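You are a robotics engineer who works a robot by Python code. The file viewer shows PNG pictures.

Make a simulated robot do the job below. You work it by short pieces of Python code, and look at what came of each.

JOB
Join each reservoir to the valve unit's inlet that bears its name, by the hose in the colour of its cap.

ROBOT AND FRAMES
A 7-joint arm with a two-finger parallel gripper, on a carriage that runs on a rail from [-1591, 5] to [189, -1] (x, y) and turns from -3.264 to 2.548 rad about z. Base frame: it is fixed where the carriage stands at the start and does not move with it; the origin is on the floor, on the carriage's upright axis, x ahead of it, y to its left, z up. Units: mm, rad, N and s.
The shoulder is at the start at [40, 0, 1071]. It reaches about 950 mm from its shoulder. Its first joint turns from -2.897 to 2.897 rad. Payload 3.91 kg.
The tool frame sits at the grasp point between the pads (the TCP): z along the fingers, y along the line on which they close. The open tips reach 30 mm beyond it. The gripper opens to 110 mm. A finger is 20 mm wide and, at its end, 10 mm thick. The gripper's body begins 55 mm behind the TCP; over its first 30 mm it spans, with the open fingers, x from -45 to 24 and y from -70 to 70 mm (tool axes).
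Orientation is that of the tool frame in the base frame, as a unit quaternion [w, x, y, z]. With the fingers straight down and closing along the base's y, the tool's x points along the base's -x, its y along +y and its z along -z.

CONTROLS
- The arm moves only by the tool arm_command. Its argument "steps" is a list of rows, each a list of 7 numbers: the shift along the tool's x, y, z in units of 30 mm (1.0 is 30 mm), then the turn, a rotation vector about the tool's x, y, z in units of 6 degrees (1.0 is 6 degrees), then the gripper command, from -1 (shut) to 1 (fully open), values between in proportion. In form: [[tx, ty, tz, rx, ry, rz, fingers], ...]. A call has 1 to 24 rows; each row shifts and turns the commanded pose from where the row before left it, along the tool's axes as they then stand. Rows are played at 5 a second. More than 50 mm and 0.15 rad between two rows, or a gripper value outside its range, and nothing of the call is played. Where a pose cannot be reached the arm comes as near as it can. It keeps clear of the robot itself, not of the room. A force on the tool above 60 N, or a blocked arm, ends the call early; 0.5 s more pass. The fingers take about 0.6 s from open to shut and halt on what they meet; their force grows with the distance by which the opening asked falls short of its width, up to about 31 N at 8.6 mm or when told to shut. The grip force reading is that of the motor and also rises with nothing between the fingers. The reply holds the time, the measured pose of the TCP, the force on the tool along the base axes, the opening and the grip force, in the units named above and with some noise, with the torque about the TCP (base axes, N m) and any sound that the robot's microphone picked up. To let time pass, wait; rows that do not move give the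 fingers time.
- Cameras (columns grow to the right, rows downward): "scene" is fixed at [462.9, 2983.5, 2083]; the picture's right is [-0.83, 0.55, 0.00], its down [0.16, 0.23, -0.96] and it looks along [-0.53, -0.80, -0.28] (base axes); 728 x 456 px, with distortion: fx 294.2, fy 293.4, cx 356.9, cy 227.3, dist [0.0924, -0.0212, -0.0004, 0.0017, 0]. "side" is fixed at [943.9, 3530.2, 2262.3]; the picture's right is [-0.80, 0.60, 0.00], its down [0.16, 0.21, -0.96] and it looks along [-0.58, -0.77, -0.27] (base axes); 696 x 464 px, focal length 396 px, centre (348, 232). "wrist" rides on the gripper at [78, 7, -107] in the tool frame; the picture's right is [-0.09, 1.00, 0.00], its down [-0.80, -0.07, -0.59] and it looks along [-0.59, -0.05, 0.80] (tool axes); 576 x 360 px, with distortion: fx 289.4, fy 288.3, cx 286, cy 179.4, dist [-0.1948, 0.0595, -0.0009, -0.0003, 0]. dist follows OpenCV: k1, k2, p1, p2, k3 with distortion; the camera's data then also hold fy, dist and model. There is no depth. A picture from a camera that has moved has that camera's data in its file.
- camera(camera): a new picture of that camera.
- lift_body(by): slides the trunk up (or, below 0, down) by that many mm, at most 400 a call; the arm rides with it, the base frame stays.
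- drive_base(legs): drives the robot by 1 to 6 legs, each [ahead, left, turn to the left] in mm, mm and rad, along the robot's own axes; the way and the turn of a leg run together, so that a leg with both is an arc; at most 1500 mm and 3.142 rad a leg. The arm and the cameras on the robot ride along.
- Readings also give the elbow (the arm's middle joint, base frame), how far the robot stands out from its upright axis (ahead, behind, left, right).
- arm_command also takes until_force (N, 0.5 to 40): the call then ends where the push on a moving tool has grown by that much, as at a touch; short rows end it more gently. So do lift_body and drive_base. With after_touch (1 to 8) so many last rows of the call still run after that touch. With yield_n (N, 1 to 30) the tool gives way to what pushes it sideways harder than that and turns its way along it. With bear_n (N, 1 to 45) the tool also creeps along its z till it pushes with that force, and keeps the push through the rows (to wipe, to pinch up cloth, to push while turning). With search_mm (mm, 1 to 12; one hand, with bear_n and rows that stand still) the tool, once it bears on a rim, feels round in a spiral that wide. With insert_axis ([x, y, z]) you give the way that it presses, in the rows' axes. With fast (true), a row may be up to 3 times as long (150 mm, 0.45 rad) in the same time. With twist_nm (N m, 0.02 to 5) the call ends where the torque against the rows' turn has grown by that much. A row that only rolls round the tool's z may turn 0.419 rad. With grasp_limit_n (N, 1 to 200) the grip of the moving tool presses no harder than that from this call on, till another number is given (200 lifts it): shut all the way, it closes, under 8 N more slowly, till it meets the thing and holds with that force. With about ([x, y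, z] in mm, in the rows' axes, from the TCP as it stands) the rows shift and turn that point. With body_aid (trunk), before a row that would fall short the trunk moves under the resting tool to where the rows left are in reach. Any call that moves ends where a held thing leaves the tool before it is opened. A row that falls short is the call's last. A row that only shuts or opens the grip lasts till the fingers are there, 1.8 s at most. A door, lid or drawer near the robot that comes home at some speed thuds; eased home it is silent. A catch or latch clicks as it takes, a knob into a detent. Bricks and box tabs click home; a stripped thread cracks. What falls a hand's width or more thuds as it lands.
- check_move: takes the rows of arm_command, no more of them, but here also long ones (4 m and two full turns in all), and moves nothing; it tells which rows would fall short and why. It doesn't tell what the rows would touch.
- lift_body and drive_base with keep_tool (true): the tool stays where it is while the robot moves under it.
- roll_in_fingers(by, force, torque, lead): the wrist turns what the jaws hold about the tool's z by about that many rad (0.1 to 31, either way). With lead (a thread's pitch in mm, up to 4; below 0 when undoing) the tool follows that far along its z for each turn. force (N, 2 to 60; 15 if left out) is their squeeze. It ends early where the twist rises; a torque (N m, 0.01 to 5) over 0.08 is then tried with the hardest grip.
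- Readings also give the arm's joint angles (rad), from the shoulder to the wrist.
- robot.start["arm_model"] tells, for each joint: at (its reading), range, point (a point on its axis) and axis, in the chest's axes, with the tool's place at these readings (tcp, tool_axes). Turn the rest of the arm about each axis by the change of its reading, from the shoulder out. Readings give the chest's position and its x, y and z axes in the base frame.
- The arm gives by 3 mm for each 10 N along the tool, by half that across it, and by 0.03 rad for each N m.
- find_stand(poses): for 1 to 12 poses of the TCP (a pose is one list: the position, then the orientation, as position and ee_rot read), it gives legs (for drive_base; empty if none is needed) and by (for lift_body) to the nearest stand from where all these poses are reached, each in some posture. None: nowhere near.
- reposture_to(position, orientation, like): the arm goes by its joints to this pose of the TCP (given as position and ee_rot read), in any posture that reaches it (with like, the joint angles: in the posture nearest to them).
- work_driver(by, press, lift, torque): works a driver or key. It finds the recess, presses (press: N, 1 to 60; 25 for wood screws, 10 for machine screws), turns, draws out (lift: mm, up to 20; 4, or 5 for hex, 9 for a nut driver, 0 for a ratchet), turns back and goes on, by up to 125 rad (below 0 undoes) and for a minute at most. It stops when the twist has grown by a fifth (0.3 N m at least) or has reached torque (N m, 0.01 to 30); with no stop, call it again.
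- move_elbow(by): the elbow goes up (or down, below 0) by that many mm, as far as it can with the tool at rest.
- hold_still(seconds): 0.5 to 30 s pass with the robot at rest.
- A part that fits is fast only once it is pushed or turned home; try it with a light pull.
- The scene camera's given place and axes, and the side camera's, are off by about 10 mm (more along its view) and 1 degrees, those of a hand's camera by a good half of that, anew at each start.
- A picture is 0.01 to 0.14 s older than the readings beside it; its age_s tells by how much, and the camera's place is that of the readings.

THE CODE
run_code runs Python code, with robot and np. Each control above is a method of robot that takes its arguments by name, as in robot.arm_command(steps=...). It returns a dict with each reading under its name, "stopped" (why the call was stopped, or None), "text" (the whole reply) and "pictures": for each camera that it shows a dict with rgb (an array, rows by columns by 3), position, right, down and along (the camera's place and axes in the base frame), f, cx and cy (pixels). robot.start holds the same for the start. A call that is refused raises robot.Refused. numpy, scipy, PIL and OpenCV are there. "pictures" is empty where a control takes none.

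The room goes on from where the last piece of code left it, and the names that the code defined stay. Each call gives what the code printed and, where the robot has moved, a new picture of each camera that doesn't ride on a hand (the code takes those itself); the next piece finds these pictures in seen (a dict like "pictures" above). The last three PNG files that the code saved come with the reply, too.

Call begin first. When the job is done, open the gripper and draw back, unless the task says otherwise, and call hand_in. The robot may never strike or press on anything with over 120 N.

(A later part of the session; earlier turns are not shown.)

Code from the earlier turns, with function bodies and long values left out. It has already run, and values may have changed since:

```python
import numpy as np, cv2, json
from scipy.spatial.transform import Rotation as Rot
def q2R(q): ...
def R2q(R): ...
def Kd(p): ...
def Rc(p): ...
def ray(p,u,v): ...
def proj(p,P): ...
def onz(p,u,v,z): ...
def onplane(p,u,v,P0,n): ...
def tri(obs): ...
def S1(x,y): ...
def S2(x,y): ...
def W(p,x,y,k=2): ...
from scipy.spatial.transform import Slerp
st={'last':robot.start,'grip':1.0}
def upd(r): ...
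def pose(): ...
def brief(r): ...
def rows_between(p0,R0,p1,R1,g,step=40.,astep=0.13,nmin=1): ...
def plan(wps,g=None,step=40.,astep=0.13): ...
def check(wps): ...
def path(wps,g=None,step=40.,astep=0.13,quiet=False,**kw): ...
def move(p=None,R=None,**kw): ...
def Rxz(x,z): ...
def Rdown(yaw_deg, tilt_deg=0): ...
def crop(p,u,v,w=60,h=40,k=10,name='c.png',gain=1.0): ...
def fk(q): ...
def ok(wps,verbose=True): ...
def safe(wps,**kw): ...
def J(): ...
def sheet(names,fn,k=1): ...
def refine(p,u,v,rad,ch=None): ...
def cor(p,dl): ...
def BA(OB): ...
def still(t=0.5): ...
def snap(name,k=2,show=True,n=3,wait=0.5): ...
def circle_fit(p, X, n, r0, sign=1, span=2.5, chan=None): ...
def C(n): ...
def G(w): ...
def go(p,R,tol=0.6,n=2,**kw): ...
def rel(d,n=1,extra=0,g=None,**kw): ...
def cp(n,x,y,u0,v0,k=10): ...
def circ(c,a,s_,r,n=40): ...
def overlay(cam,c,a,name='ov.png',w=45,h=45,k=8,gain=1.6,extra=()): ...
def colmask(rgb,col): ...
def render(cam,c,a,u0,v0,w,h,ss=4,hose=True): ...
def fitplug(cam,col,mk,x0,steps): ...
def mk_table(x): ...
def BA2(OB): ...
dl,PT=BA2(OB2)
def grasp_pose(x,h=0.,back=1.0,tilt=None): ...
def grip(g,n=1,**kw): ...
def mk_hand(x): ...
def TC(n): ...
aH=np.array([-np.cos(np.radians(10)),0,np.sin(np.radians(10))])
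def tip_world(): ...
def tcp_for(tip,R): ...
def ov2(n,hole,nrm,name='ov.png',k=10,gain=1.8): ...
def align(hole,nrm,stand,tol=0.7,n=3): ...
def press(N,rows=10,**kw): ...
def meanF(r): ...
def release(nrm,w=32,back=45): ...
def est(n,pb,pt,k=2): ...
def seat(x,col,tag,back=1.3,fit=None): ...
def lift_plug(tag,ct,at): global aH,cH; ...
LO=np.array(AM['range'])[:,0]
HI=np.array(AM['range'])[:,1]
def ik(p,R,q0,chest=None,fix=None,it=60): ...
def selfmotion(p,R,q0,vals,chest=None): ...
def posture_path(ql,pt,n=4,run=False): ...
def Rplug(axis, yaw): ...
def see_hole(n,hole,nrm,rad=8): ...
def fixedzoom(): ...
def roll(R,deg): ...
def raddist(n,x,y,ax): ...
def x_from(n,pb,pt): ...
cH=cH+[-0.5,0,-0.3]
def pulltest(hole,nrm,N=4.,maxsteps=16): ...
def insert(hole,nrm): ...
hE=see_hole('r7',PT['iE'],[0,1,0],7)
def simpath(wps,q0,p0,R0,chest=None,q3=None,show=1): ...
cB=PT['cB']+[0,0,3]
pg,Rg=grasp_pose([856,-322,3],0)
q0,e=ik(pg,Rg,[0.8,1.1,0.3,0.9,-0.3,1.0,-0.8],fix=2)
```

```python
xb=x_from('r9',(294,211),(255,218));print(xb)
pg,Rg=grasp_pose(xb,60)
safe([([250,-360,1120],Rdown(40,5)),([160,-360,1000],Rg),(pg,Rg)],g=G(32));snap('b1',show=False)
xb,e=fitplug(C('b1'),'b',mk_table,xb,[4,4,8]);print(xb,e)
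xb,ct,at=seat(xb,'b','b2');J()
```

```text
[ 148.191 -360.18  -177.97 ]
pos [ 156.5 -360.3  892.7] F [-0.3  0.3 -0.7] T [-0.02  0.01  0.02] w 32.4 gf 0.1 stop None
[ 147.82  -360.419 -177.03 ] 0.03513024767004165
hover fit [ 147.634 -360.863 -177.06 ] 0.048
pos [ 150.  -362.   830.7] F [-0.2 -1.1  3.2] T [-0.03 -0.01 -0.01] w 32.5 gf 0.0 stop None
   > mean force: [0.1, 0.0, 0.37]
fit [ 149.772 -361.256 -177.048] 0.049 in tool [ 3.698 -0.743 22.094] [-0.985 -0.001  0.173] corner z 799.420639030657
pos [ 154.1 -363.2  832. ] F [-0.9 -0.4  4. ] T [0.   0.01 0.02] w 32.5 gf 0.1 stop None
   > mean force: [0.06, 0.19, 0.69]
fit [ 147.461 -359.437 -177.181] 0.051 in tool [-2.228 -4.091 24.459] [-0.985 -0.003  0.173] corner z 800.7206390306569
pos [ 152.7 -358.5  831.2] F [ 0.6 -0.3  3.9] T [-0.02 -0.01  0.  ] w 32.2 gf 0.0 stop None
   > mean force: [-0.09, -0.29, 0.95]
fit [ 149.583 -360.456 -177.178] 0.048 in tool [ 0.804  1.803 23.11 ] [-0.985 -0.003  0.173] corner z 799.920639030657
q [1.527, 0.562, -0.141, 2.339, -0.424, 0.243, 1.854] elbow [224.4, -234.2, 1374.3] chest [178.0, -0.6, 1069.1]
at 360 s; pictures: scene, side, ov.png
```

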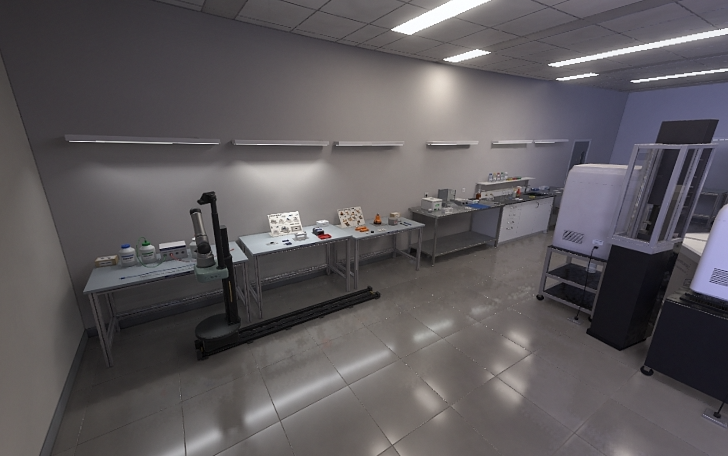

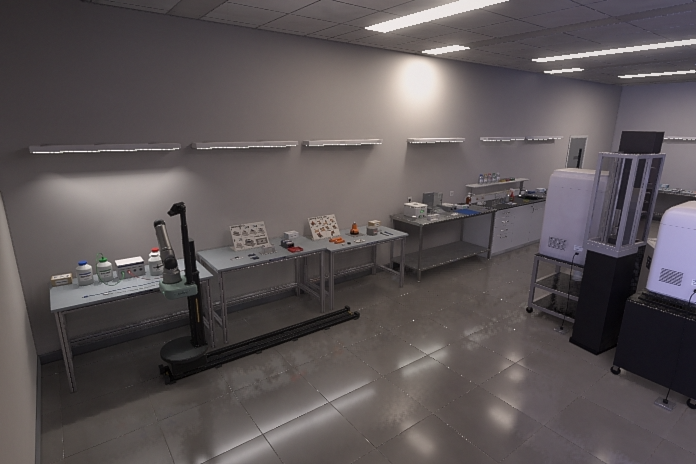

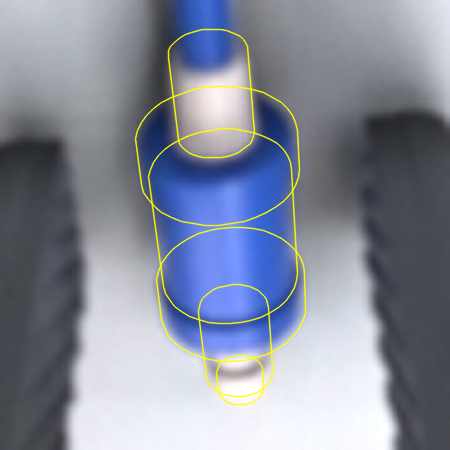

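```python
def mk_tool(x):
    _,RR=pose();up=RR.T@[0,0,1.];h=np.array([-1.,0,0]);h=h-up*(h@up);h/=np.linalg.norm(h);l=np.cross(h,up)
    c0=np.array([10,0,30.])+up*9.0;c0=c0-h*(c0[0]/h[0])
    t=np.radians(x[2]);return c0+h*x[0]+l*x[1],h*np.cos(t)+l*np.sin(t)
def finetune(col,tag,want=1.0,fit=None):
    fit=fit or (lambda cam: fitplug(cam,col,mk_tool,[0,0,0],[1.5,1.5,3]))
    for it in range(4):
        snap(tag,show=False);x,e=fit(TC(tag));ct,at=mk_tool(x);print('in tool',x,ct,at,round(e,3),'F',meanF(st['last']))
        if abs(x[0]-want)<1.0 and abs(x[1])<3.2: break
        _,RR=pose();d=RR@(mk_tool([x[0]-want,x[1],0])[0]-mk_tool([0,0,0])[0]);d[2]=0
        rel([0,0,2.0]);rel(d*0.8);r=grip(st['grip'],8,bear_n=3)
    overlay(TC(tag),ct,at,k=5);return ct,at
ct,at=finetune('b','b3')
```

```text
in tool [-0.295 -0.55   0.335] [ 0.291  0.546 22.57 ] [-0.985 -0.006  0.173] 0.052 F [ 0.18 -0.09  3.11]
in tool [ 0.46  -0.029  0.149] [-0.453  0.025 22.702] [-0.985 -0.003  0.173] 0.057 F [-0.33 -0.12  3.09]
at 364 s; pictures: scene, side, ov.png
```

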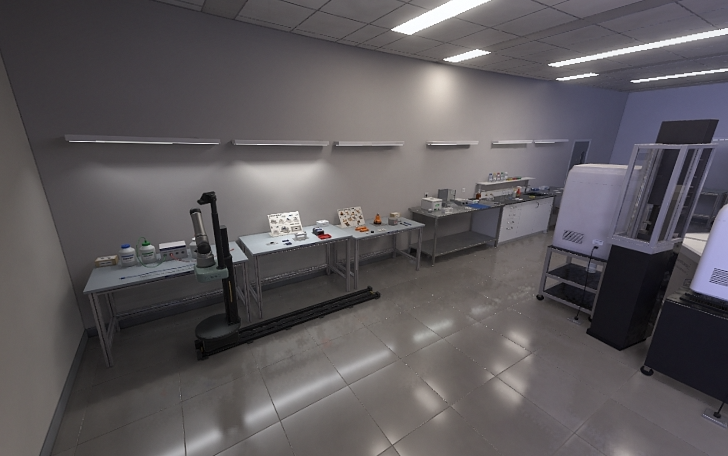

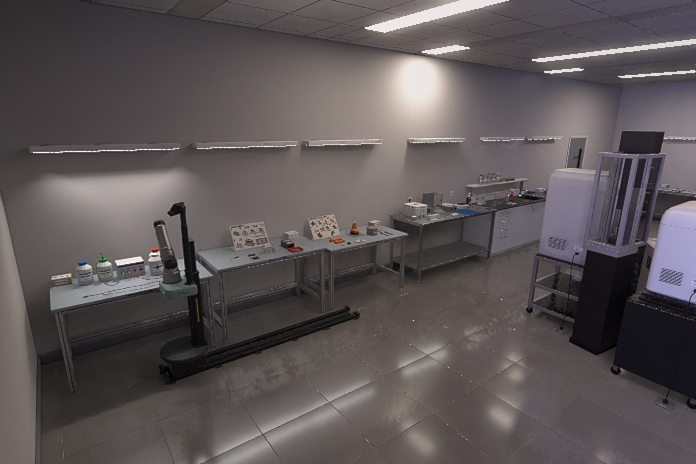

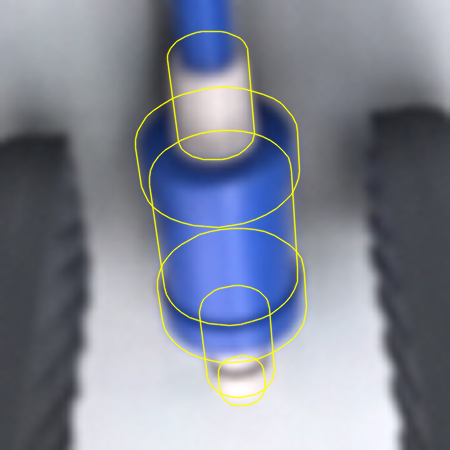

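```python
lift_plug('b3',ct,at)
cH=cH+[-0.4,0,-0.3]
Ri=Rdown(90,np.degrees(np.arcsin(aH[2])))
safe([([170,-370,915],Rdown(15,10)),([260,-395,925],Rdown(50,10)),([390,-450,925],Rdown(80,10)),(tcp_for(PT['iB']+[0,35,18],Ri),Ri)],step=18,astep=0.07)
go(tcp_for(PT['iB']+[0,14,0],Ri),Ri,step=8,until_force=5,n=1);J()
snap('b4');print('tip-hole',tip_world()-PT['iB']);ov2('b4',PT['iB'],[0,1,0],k=7)
```

```text
pos [ 153.4 -360.   831.9] F [-0.6  2.3  2.4] T [ 0.08 -0.03  0.03] w 14.8 gf 31.0 stop None
   > mean force: [-0.22, 1.31, 3.41]
pos [ 152.5 -357.8  863.9] F [ 0.3 -0.5 -0.3] T [0.03 0.02 0.02] w 14.8 gf 30.9 stop None
   > mean force: [0.54, 0.19, -0.65]
crop origin 249 127
pos [ 421.4 -527.4  908.7] F [ 0.7 -0.5  0. ] T [-0.01  0.03  0.01] w 14.8 gf 31.2 stop None
q [1.485, 0.747, 0.407, 1.695, -0.562, 0.648, 0.801] elbow [259.9, -283.9, 1325.6] chest [177.7, -0.8, 1069.2]
tip-hole [ 0.704 15.494  1.242]
crop origin 249 127
at 378 s; pictures: scene, side, b4.png, ov.png
```

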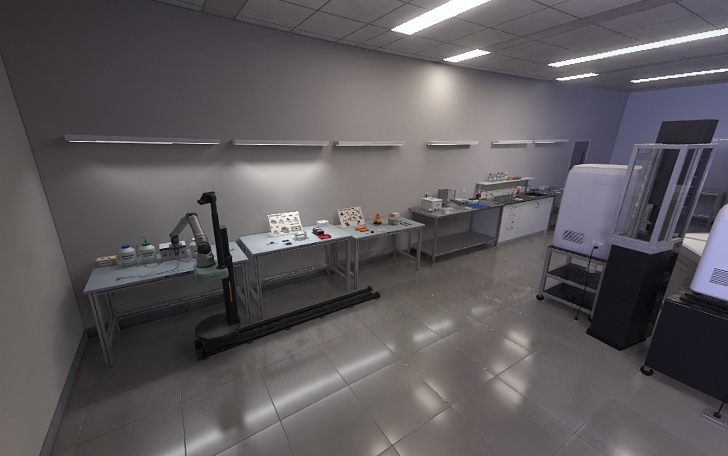

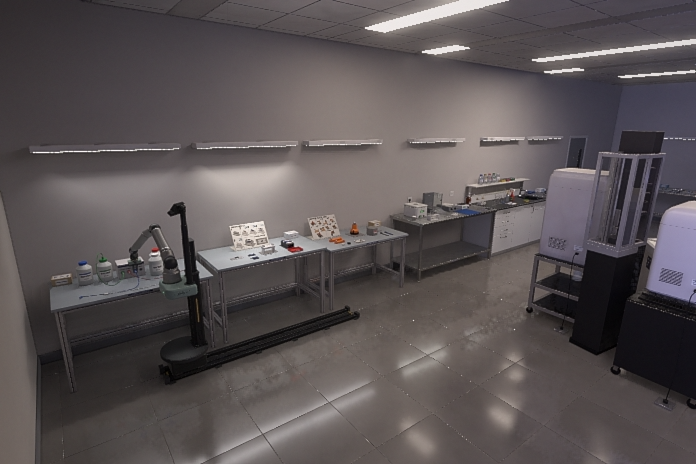

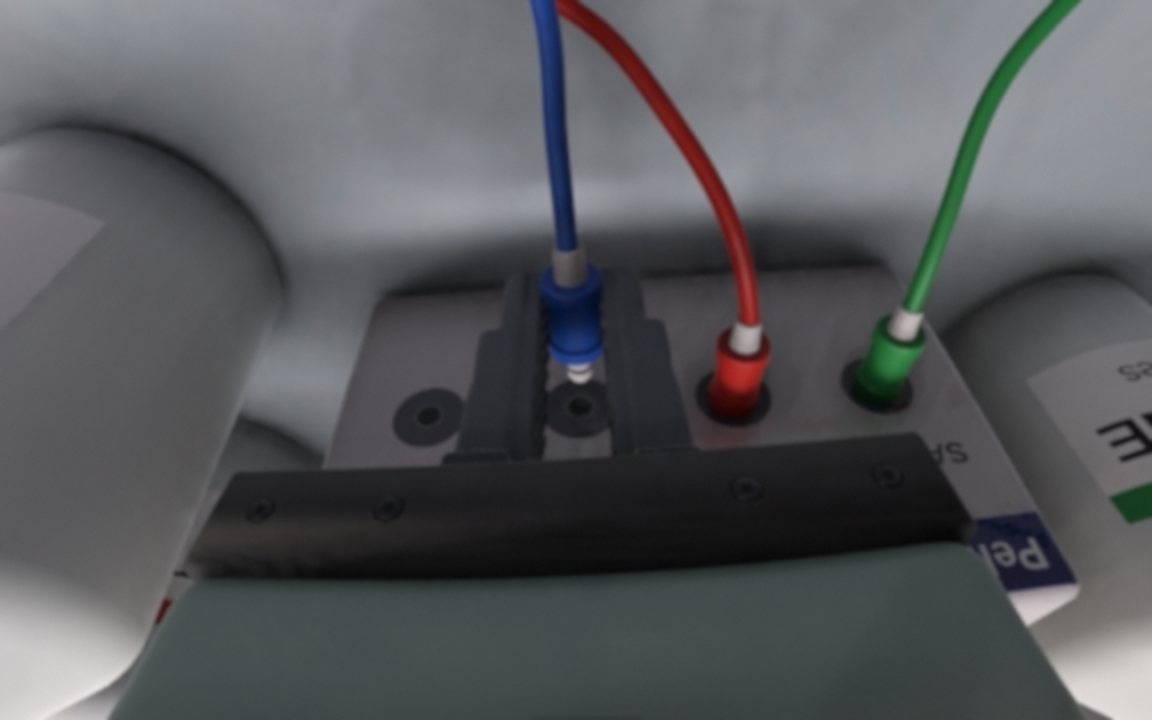

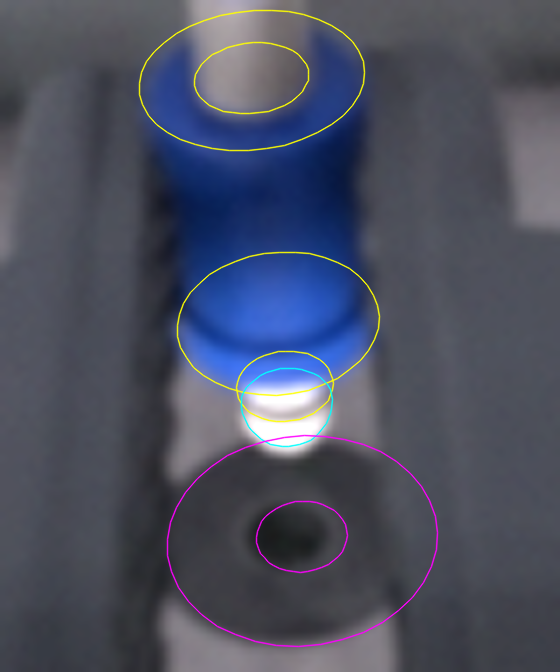

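```python
cH=cH+[-0.4,0,-0.3]
hB=see_hole('b4',PT['iB'],[0,1,0],7)
okB=insert(hB,[0,1,0]) and pulltest(hB,[0,1,0]);print(okB)
snap('b5',show=False);ov2('b5',hB,[0,1,0],k=5)
if okB:
    release([0,1,0],w=30)
    safe([([425,-500,980],Rdown(90,12)),([460,-360,1120],Rdown(90,0))])
    safe([([520,-320,1190],Rdown(90,-8))],g=1);snap('b6')
```

```text
hole seen - expected [-1.508  0.     0.006]
tip-hole [-0.225  4.42  -0.155]
pos [ 418.8 -560.6  891.6] F [ 0.8  0.2 -0.4] T [-0.02 -0.01  0.  ] w 14.8 gf 30.4 stop stopped in row 8: the force on the tool changed by as much as was asked; the commanded pose now lies on the row's line, as far along as the tool got
touch: tip-hole [-1.325 -1.98  -0.555]
pos [ 420.8 -575.   893.9] F [0.6 5.7 2.4] T [-0.05 -0.04 -0.05] w 14.6 gf 30.8 stop stopped in row 10: it sank and bears again, or is held from two sides; the commanded pose is now the measured one
   > mean force: [0.66, 7.36, 0.87]
   > heard: snap
   > stopped in row 10: it sank and bears again, or is held from two sides; the commanded pose is now the measured one
search: tip-hole [  0.731 -14.81   -0.361]
pos [ 420.8 -575.2  894. ] F [-1.3 13.9  3.8] T [ 0.09  0.06 -0.07] w 14.6 gf 30.7 stop None
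   > mean force: [-0.99, 13.58, 3.48]
press: tip-hole [  0.69  -14.803  -0.518]
pull (force, depth): [(14.4, -14.8), (10.9, -14.9), (5.4, -14.8), (3.3, -14.8), (-1.6, -14.8), (-3.6, -14.8), (-7.3, -14.8)]
True
crop origin 249 128
pos [ 420.8 -574.9  893.6] F [0.6 0.5 0.5] T [0.03 0.01 0.  ] w 29.8 gf 0.1 stop None
   > mean force: [0.16, 0.01, 0.21]
pos [ 421.2 -562.8  938.5] F [0.2 0.4 0.2] T [ 0.02  0.   -0.01] w 29.8 gf 0.1 stop None
pos [ 462.2 -363.  1122.4] F [-1.2 -0.5 -0.3] T [ 0.06 -0.01 -0.05] w 29.8 gf 0.1 stop None
pos [ 518.3 -321.6 1189.5] F [-0.2  0.1 -0.6] T [0.   0.   0.01] w 110.2 gf 0.0 stop None
at 407 s; pictures: scene, side, ov.png, b6.png
```

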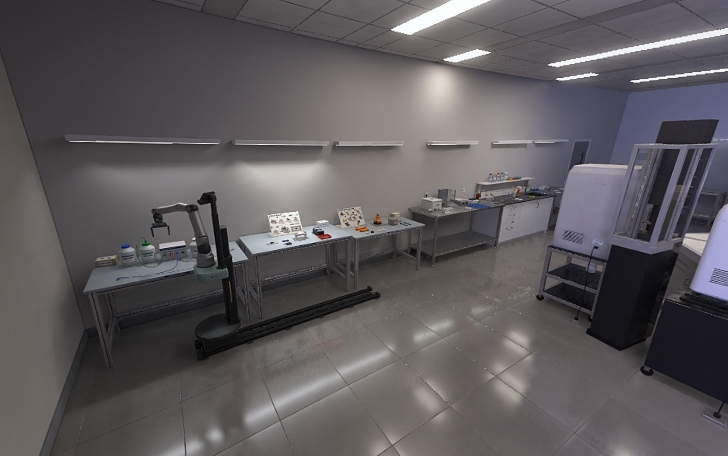

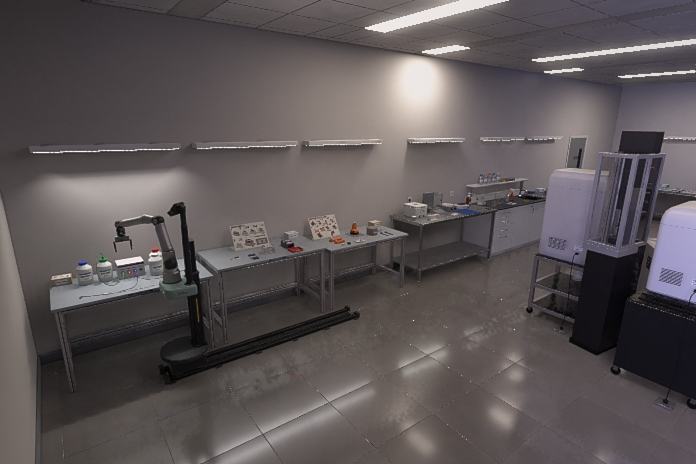

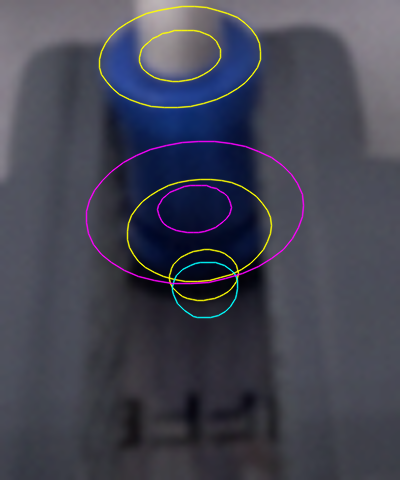

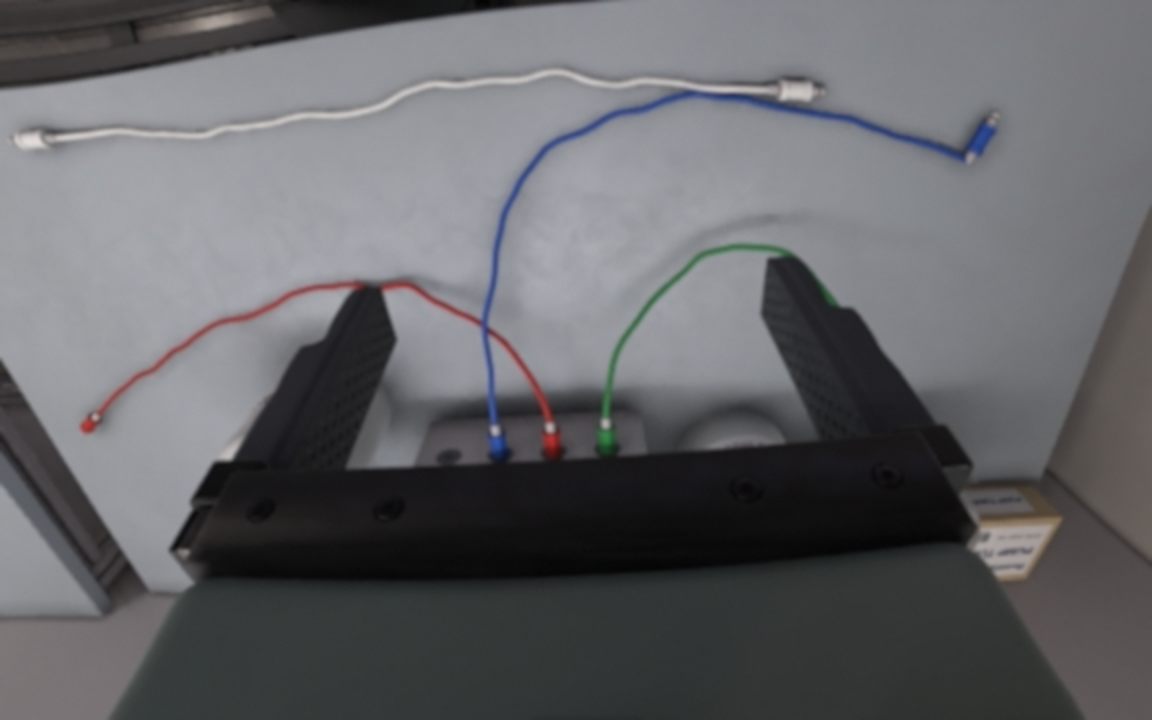

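```python
xb=x_from('b6',(969,160),(997,113));print(xb,est('b6',(969,160),(997,113)))
xb,e=fitplug(C('b6'),'b',mk_table,xb,[3,3,8]);print(xb,e);overlay(C('b6'),*mk_table(xb),k=8,w=40,h=30)
for h in (0,20,70):
    pg,Rg=grasp_pose(xb,h);q,e=ik(pg,Rg,[0.6,1.2,0.2,0.6,-0.3,1.0,-1.5],fix=2);print(h,q.round(2),e)
J()
```

```text
[ 884.506 -326.651   63.838] (array([ 875.592, -344.795,  808.3  ]), array([ 896.093, -303.063,  808.3  ]))
[ 883.457 -326.049   55.014] 0.056346078080521424
0 [ 0.56  1.38  0.2   0.5  -0.02  1.25 -1.47] 6.908162271307881e-07
20 [ 0.56  1.35  0.2   0.51 -0.02  1.27 -1.47] 2.3449562821628492e-07
70 [ 0.56  1.29  0.2   0.5  -0.02  1.34 -1.46] 5.943527603100052e-06
q [1.454, 0.211, 0.703, 1.635, -0.035, 1.447, 0.824] elbow [256.8, -104.0, 1435.5] chest [178.8, -0.6, 1070.3]
at 407 s; pictures: ov.png
```

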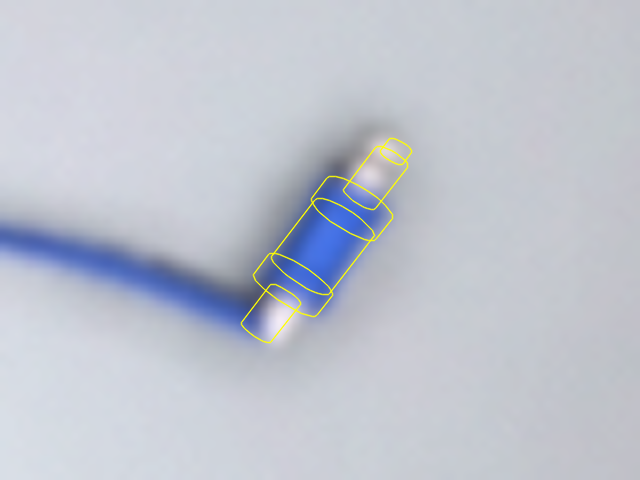

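```python
xb=np.array([884.,-326.5,62.])
pg,Rg=grasp_pose(xb,55)
safe([([700,-290,1100],Rdown(150,5)),([820,-310,980],Rdown(215,10)),(pg,Rg)],g=G(32));J();snap('b7')
xb,e=fitplug(C('b7'),'b',mk_table,xb,[3,3,8]);print(xb,e)
def seat2(x,col,tag,fitw=None,fitt=None):
    fitw=fitw or (lambda cam,x: fitplug(cam,col,mk_table,x,[2,2,5]))
    go(*grasp_pose(x,20,1.0),n=1);snap(tag+'a',show=False)
    x,e=fitw(C(tag+'a'),x);print('hover fit',x,round(e,3))
    pg,Rg=grasp_pose(x,0,1.0)
    path([(pg+[0,0,3],Rg)],step=6,until_force=4,quiet=True);still()
    r=grip(st['grip'],9,bear_n=3);brief(r)
    return finetune(col,tag+'b',fit=fitt)
ct,at=seat2(xb,'b','b8');J()
```

```text
pos [ 880.6 -328.4  884.7] F [-0.1 -0.8  0.7] T [0.01 0.   0.  ] w 31.6 gf 0.1 stop None
q [0.667, 1.435, 0.963, 0.41, -0.787, 1.445, -1.438] elbow [532.9, -210.5, 1101.3] chest [178.4, -0.7, 1069.8]
[ 885.809 -325.875   59.826] 0.0822943449251408
hover fit [ 885.037 -326.282   60.443] 0.084
pos [ 883.7 -329.   831.6] F [ 1.  -0.5  3.9] T [0.02 0.03 0.03] w 31.4 gf 0.0 stop None
   > mean force: [0.3, -0.04, 1.72]
in tool [ 0.237 -0.41  -0.733] [-0.234  0.409 22.613] [-0.986  0.013  0.168] 0.099 F [0.37 0.05 3.76]
q [0.648, 1.515, 0.935, 0.367, -0.78, 1.382, -1.428] elbow [542.9, -207.1, 1068.7] chest [178.6, -0.5, 1069.8]
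at 418 s; pictures: scene, side, b7.png, ov.png
```

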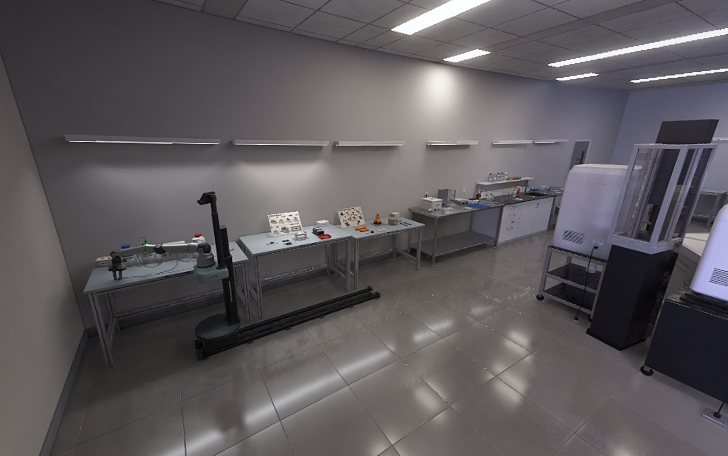

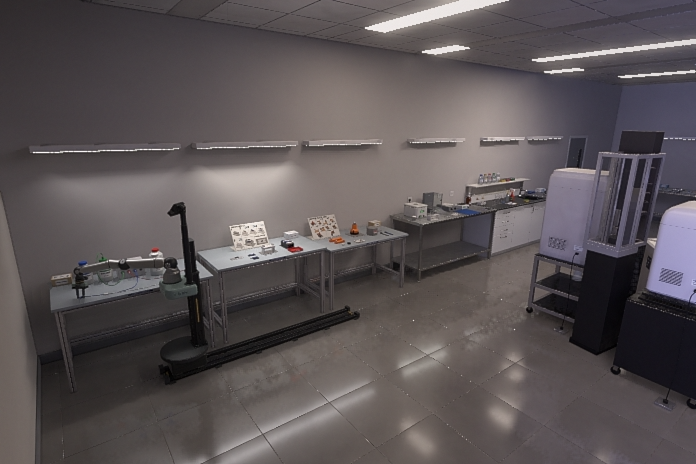

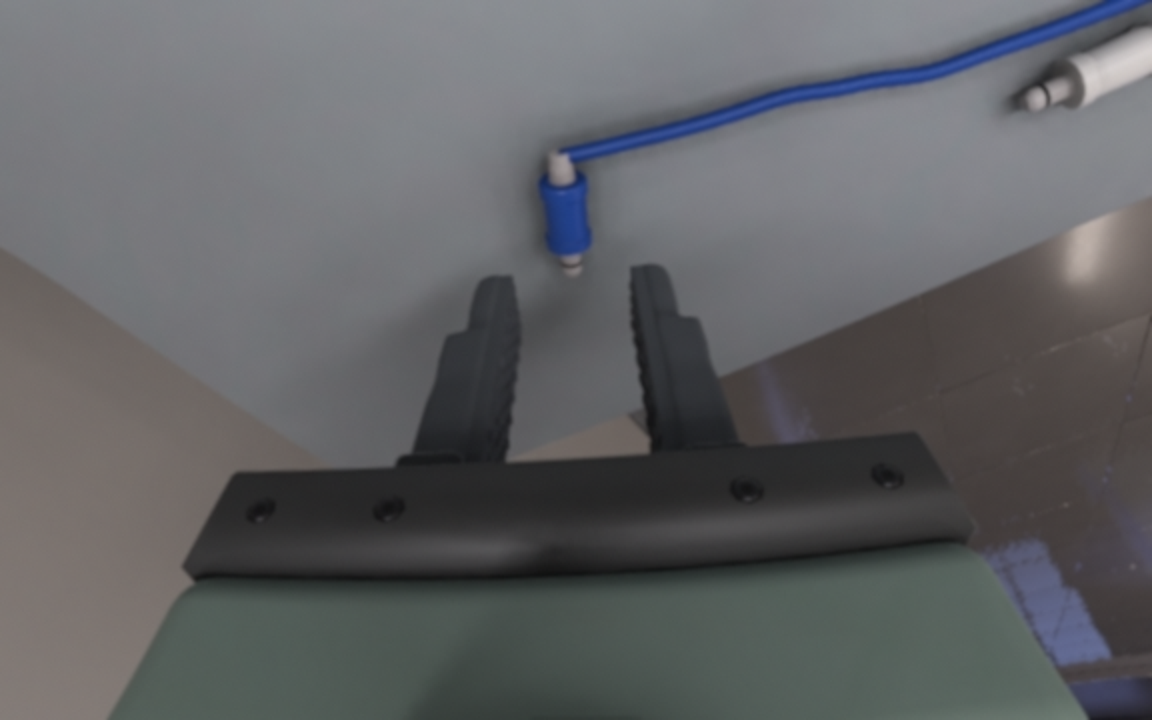

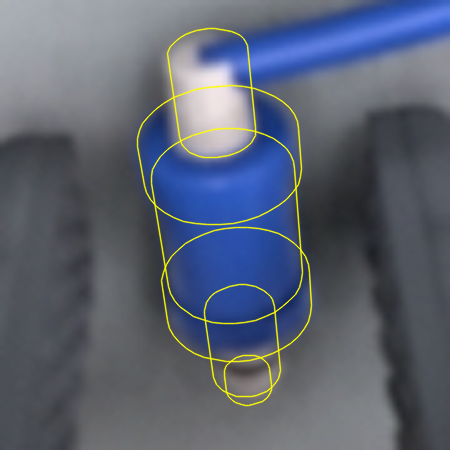

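```python
at=np.array([-np.cos(np.radians(9.8)),0,np.sin(np.radians(9.8))])
lift_plug('b8',ct,at)
cH=cH+[-0.6,0,-0.4]
Rb=Rplug(None,280)
safe([([850,-335,930],Rdown(245,5)),([810,-370,1010],Rdown(262,-25))],step=18,astep=0.07);J();snap('b9',show=False)
safe([([810,-430,1070],Rdown(275,-55)),([815,-520,1095],Rdown(280,-76))],step=18,astep=0.07,until_force=6);J();snap('b10',show=False)
sheet(['b9','b10'],'sh.png');fixedzoom()
```

```text
pos [ 883.4 -329.1  831.5] F [-0.5 -0.2  3.2] T [0.03 0.05 0.03] w 15.2 gf 31.0 stop None
   > mean force: [-0.02, 0.03, 3.72]
pos [ 883.9 -331.   862.7] F [-0.2 -0.5  0. ] T [-0.02 -0.03  0.03] w 15.2 gf 31.4 stop None
   > mean force: [-0.26, -0.12, -0.13]
crop origin 249 127
pos [ 811.2 -367.  1011.5] F [-0.3  0.6 -0.6] T [ 0.05 -0.03 -0.01] w 15.2 gf 31.2 stop None
q [0.782, 0.993, 0.766, 1.038, -1.089, 1.363, -1.452] elbow [473.7, -215.5, 1254.3] chest [178.8, -0.7, 1070.0]
pos [ 814.1 -520.8 1095.4] F [-0.2 -0.2 -0.8] T [ 0.01 -0.01  0.01] w 15.2 gf 31.1 stop None
q [0.737, 0.906, 0.393, 1.204, -1.916, 1.023, -1.152] elbow [465.1, -205.0, 1277.0] chest [178.8, -0.7, 1069.5]
at 434 s; pictures: scene, side, ov.png, sh.png, s1.png
```

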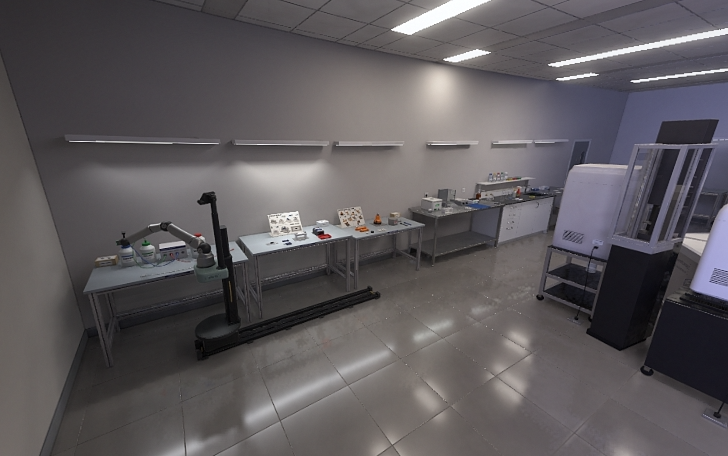

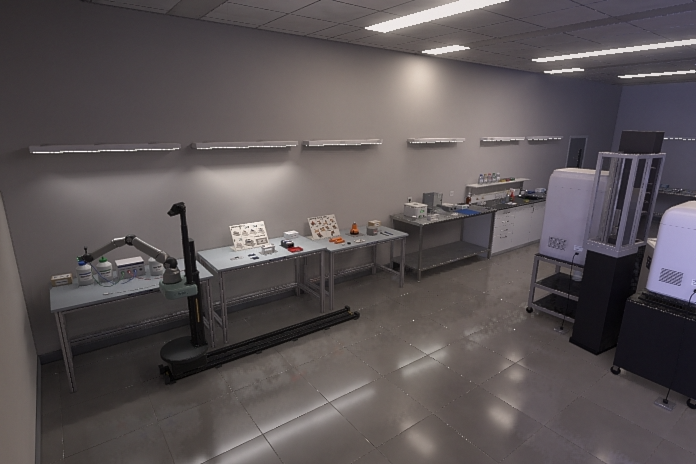

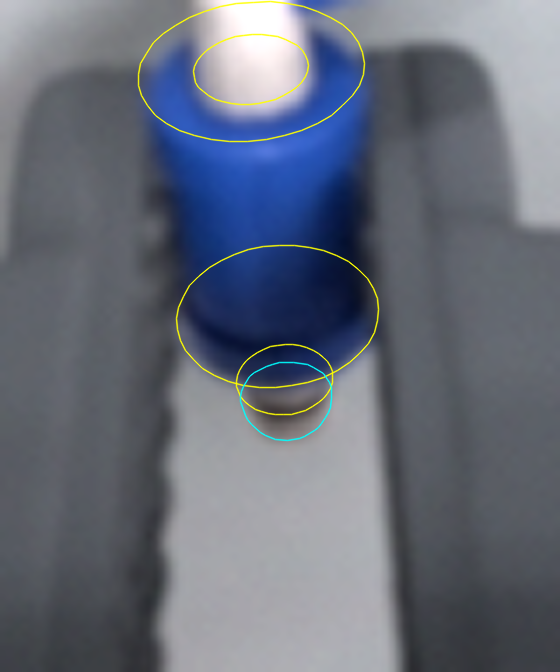

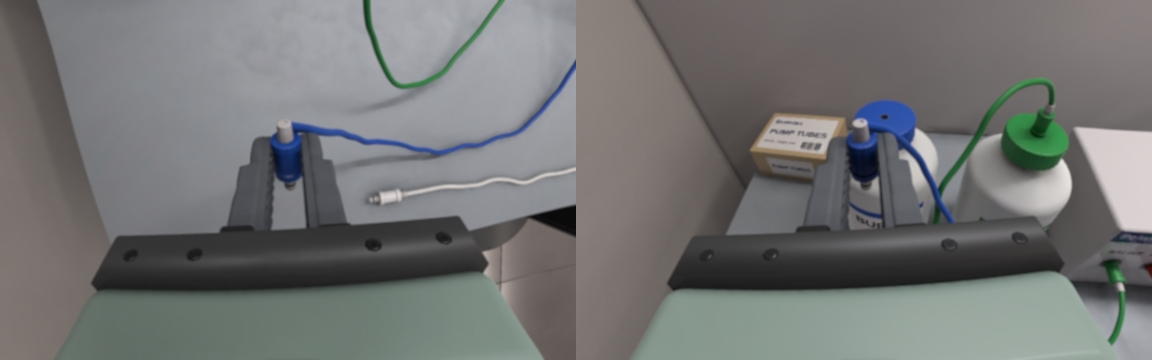

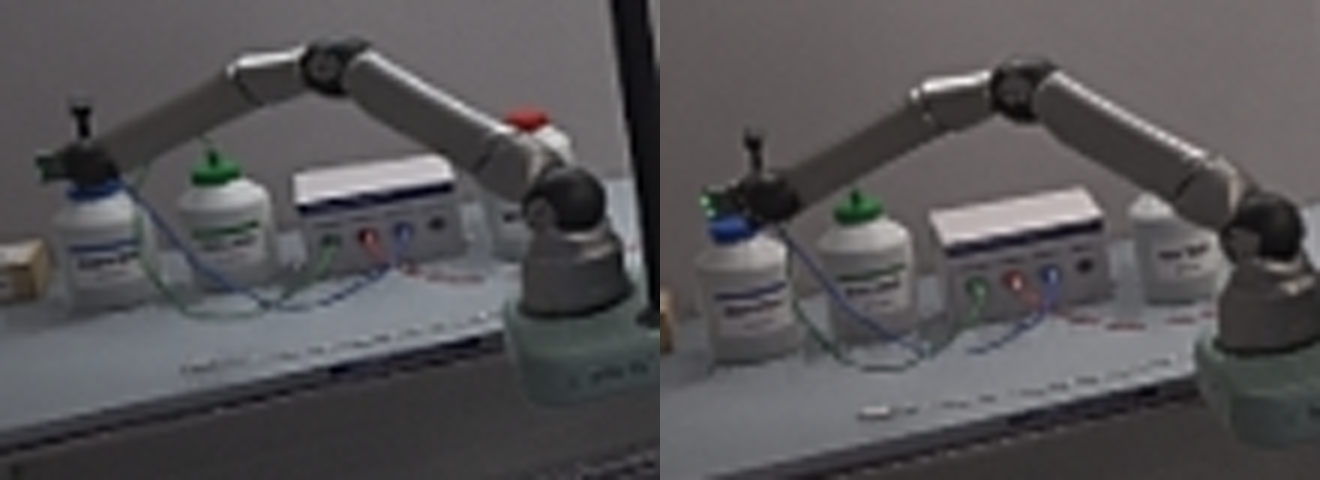

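```python
cB=PT['cB']+[-0.5,1.5,3]
r=safe([(tcp_for(cB+[0,30,40],Rb),Rb),(tcp_for(cB+[0,0,30],Rb),Rb)],step=15,astep=.06,until_force=6);J()
go(tcp_for(cB+[0,0,13],Rb),Rb,step=8,until_force=5,n=1);brief(still())
snap('b11');print('tip-hole',tip_world()-cB);ov2('b11',cB,[0,0,1],k=7,gain=1.5)
```

```text
pos [ 817.2 -659.  1071.7] F [ 0.1 -0.6 -0.8] T [ 0.02 -0.01 -0.01] w 15.2 gf 30.4 stop None
q [0.78, 1.234, 0.34, 0.621, -1.901, 0.799, -1.393] elbow [491.1, -250.4, 1161.9] chest [178.4, -0.9, 1071.6]
pos [ 816.3 -656.5 1058.8] F [0.4 0.  0.1] T [-0.01 -0.01  0.  ] w 15.2 gf 30.9 stop None
   > mean force: [-0.16, -0.05, -0.05]
tip-hole [-1.916 -0.911 14.414]
crop origin 249 128
at 443 s; pictures: scene, side, b11.png, ov.png
```

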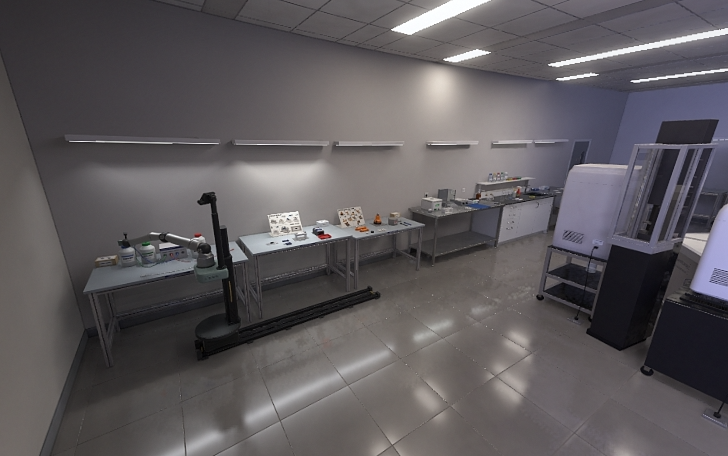

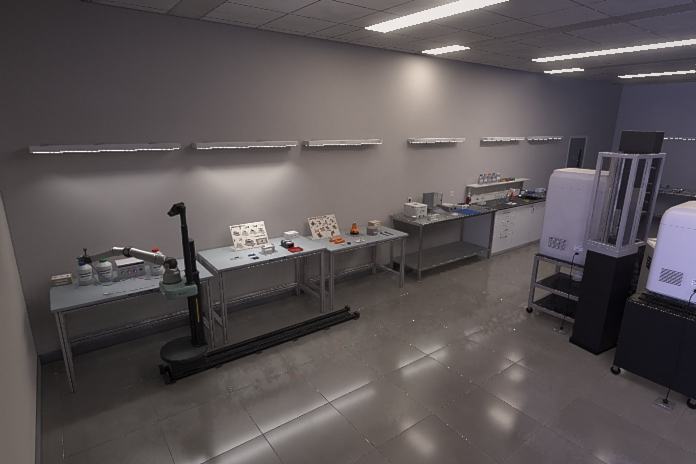

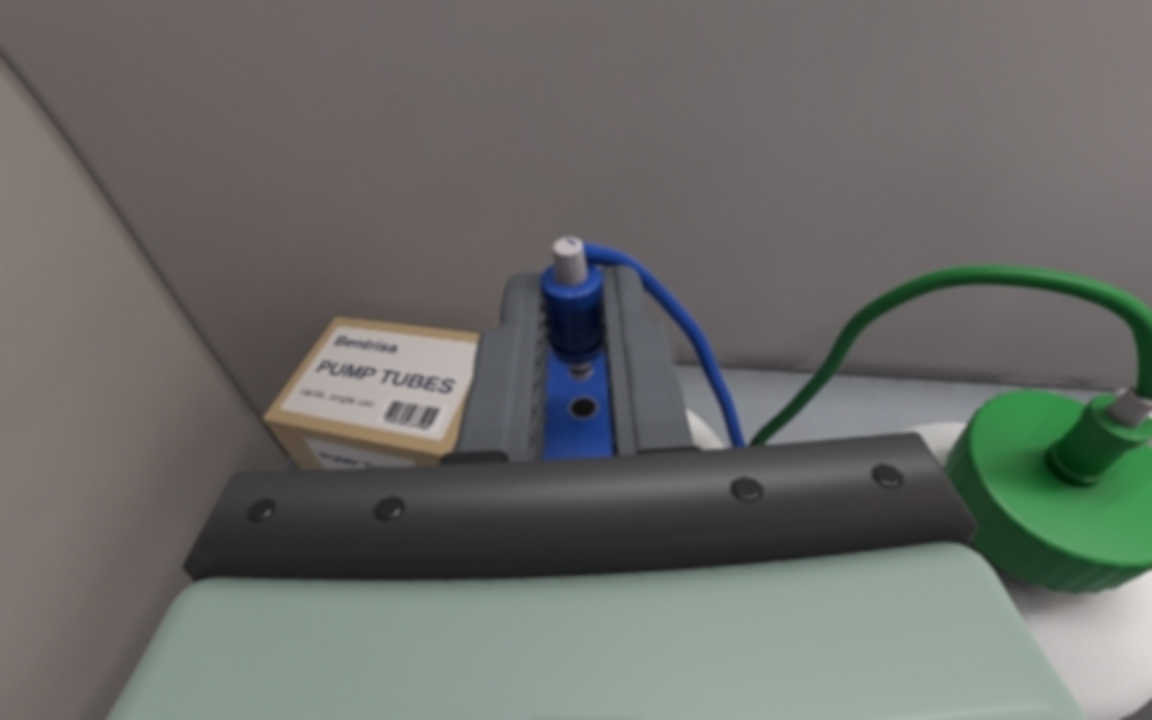

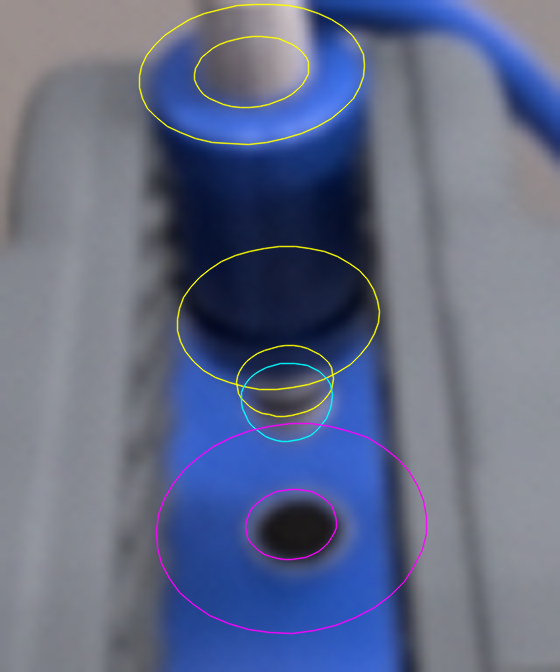

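```python
safe([(tcp_for(cB+[0,20,45],Rb),Rb),([815,-520,1095],Rdown(280,-76)),([810,-430,1070],Rdown(272,-50)),([820,-360,1020],Rdown(250,-15))],step=25,astep=0.08);snap('k1',show=False)
safe([([850,-320,1020],Rdown(200,15))],step=20,astep=0.08);snap('k2',show=False);J()
safe([([880,-290,1060],Rdown(175,25))],step=15,astep=0.08,until_force=4);snap('k3',show=False);J()
sheet(['k1','k2','k3'],'sh.png');fixedzoom()
```

```text
pos [ 822.8 -354.8 1021.3] F [-0.8  0.3 -0.2] T [-0.05 -0.01 -0.01] w 15.2 gf 30.8 stop None
pos [ 849.7 -321.9 1019.5] F [-0.5  0.4  0.1] T [-0.01 -0.01 -0.05] w 15.2 gf 31.5 stop None
q [0.909, 1.031, 0.908, 0.988, -0.611, 1.187, -0.565] elbow [448.8, -250.2, 1245.3] chest [177.9, -0.7, 1070.4]
pos [ 881.1 -288.8 1061.1] F [ 0.4  0.  -0.8] T [ 0.    0.01 -0.01] w 15.2 gf 31.0 stop None
q [0.873, 0.887, 0.838, 1.143, -0.611, 0.925, -0.035] elbow [439.0, -218.6, 1289.3] chest [178.8, -1.3, 1070.2]
at 456 s; pictures: scene, side, sh.png, s1.png
```

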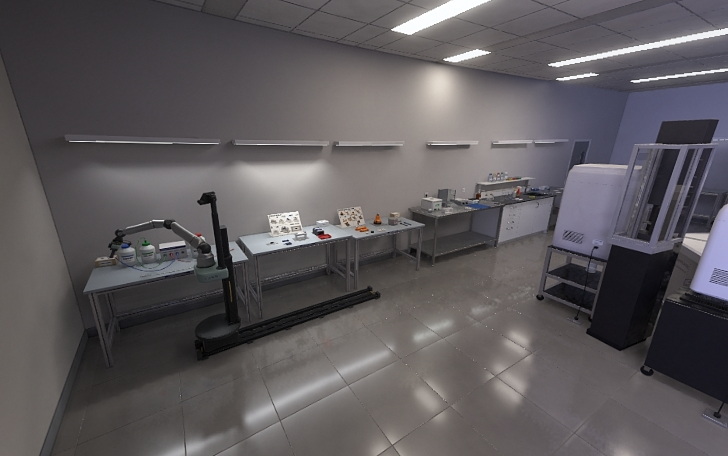

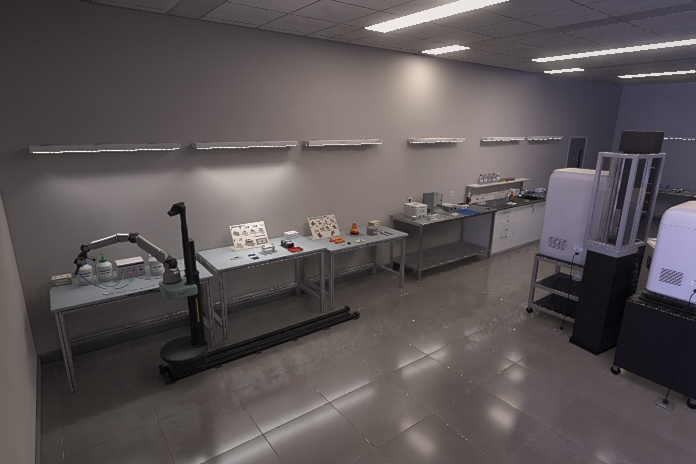

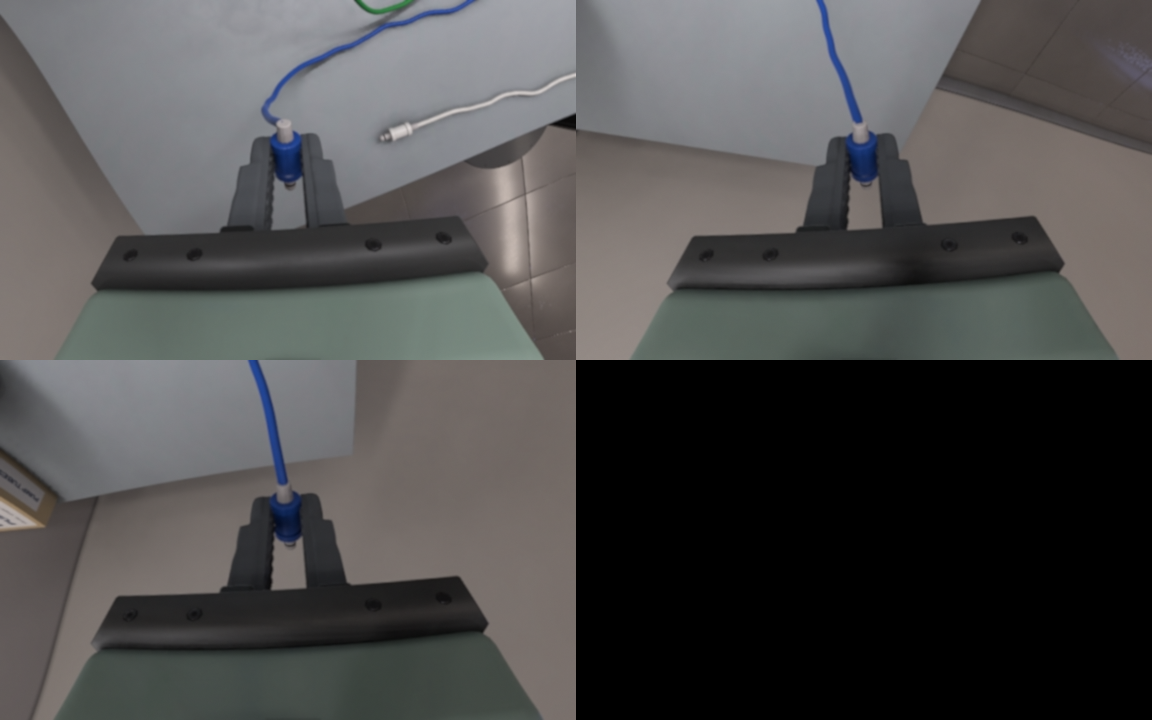

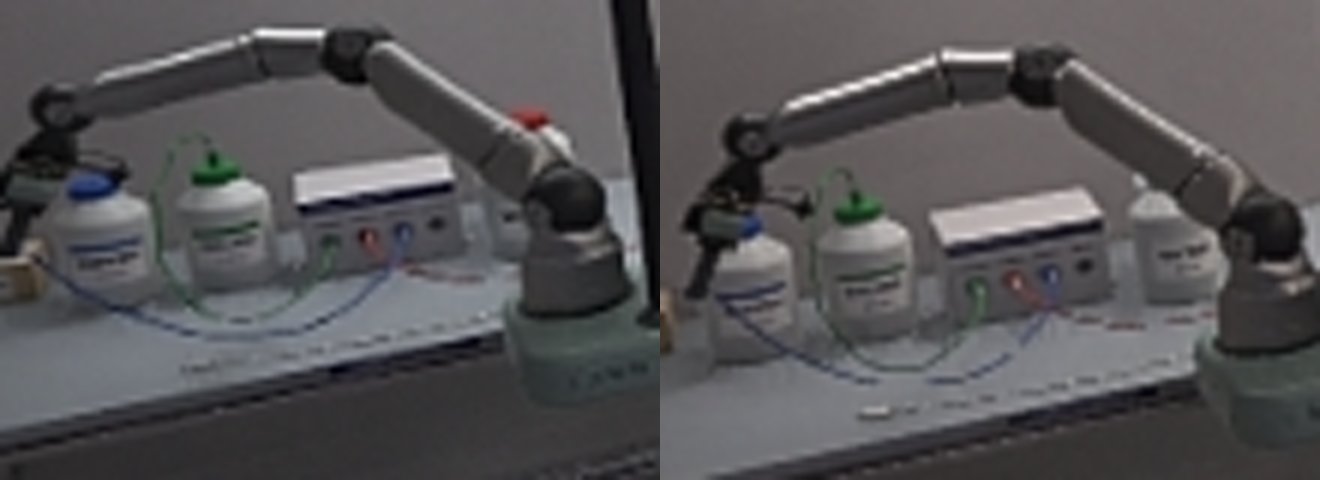

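```python
safe([([850,-320,1030],Rdown(200,10)),([820,-350,1030],Rdown(235,-10))],step=15,astep=0.06);snap('k4',show=False)
safe([([810,-400,1060],Rdown(262,-40))],step=15,astep=0.06);snap('k5',show=False)
safe([([810,-450,1080],Rdown(275,-62))],step=15,astep=0.06);snap('k6',show=False)
safe([([815,-520,1095],Rdown(280,-76))],step=15,astep=0.06,until_force=6);snap('k7',show=False);J()
sheet(['k4','k5','k6','k7'],'sh.png');fixedzoom()
```

```text
pos [ 818.  -349.7 1027.8] F [0.7 0.2 0.3] T [ 0.02  0.03 -0.02] w 15.2 gf 31.1 stop None
pos [ 809.1 -400.2 1060.1] F [0.3 0.  0.1] T [-0.01 -0.02 -0.04] w 15.2 gf 31.2 stop None
pos [ 811.6 -447.2 1079.7] F [-0.7 -0.4  1. ] T [ 0.03 -0.01 -0.02] w 15.2 gf 30.7 stop None
pos [ 816.2 -522.5 1095.1] F [ 0.  -0.6  0.4] T [ 0.04  0.02 -0.02] w 15.2 gf 31.2 stop None
q [0.73, 0.906, 0.382, 1.199, -1.902, 1.019, -1.164] elbow [466.0, -206.1, 1275.7] chest [178.3, -0.9, 1068.6]
at 471 s; pictures: scene, side, sh.png, s1.png
```

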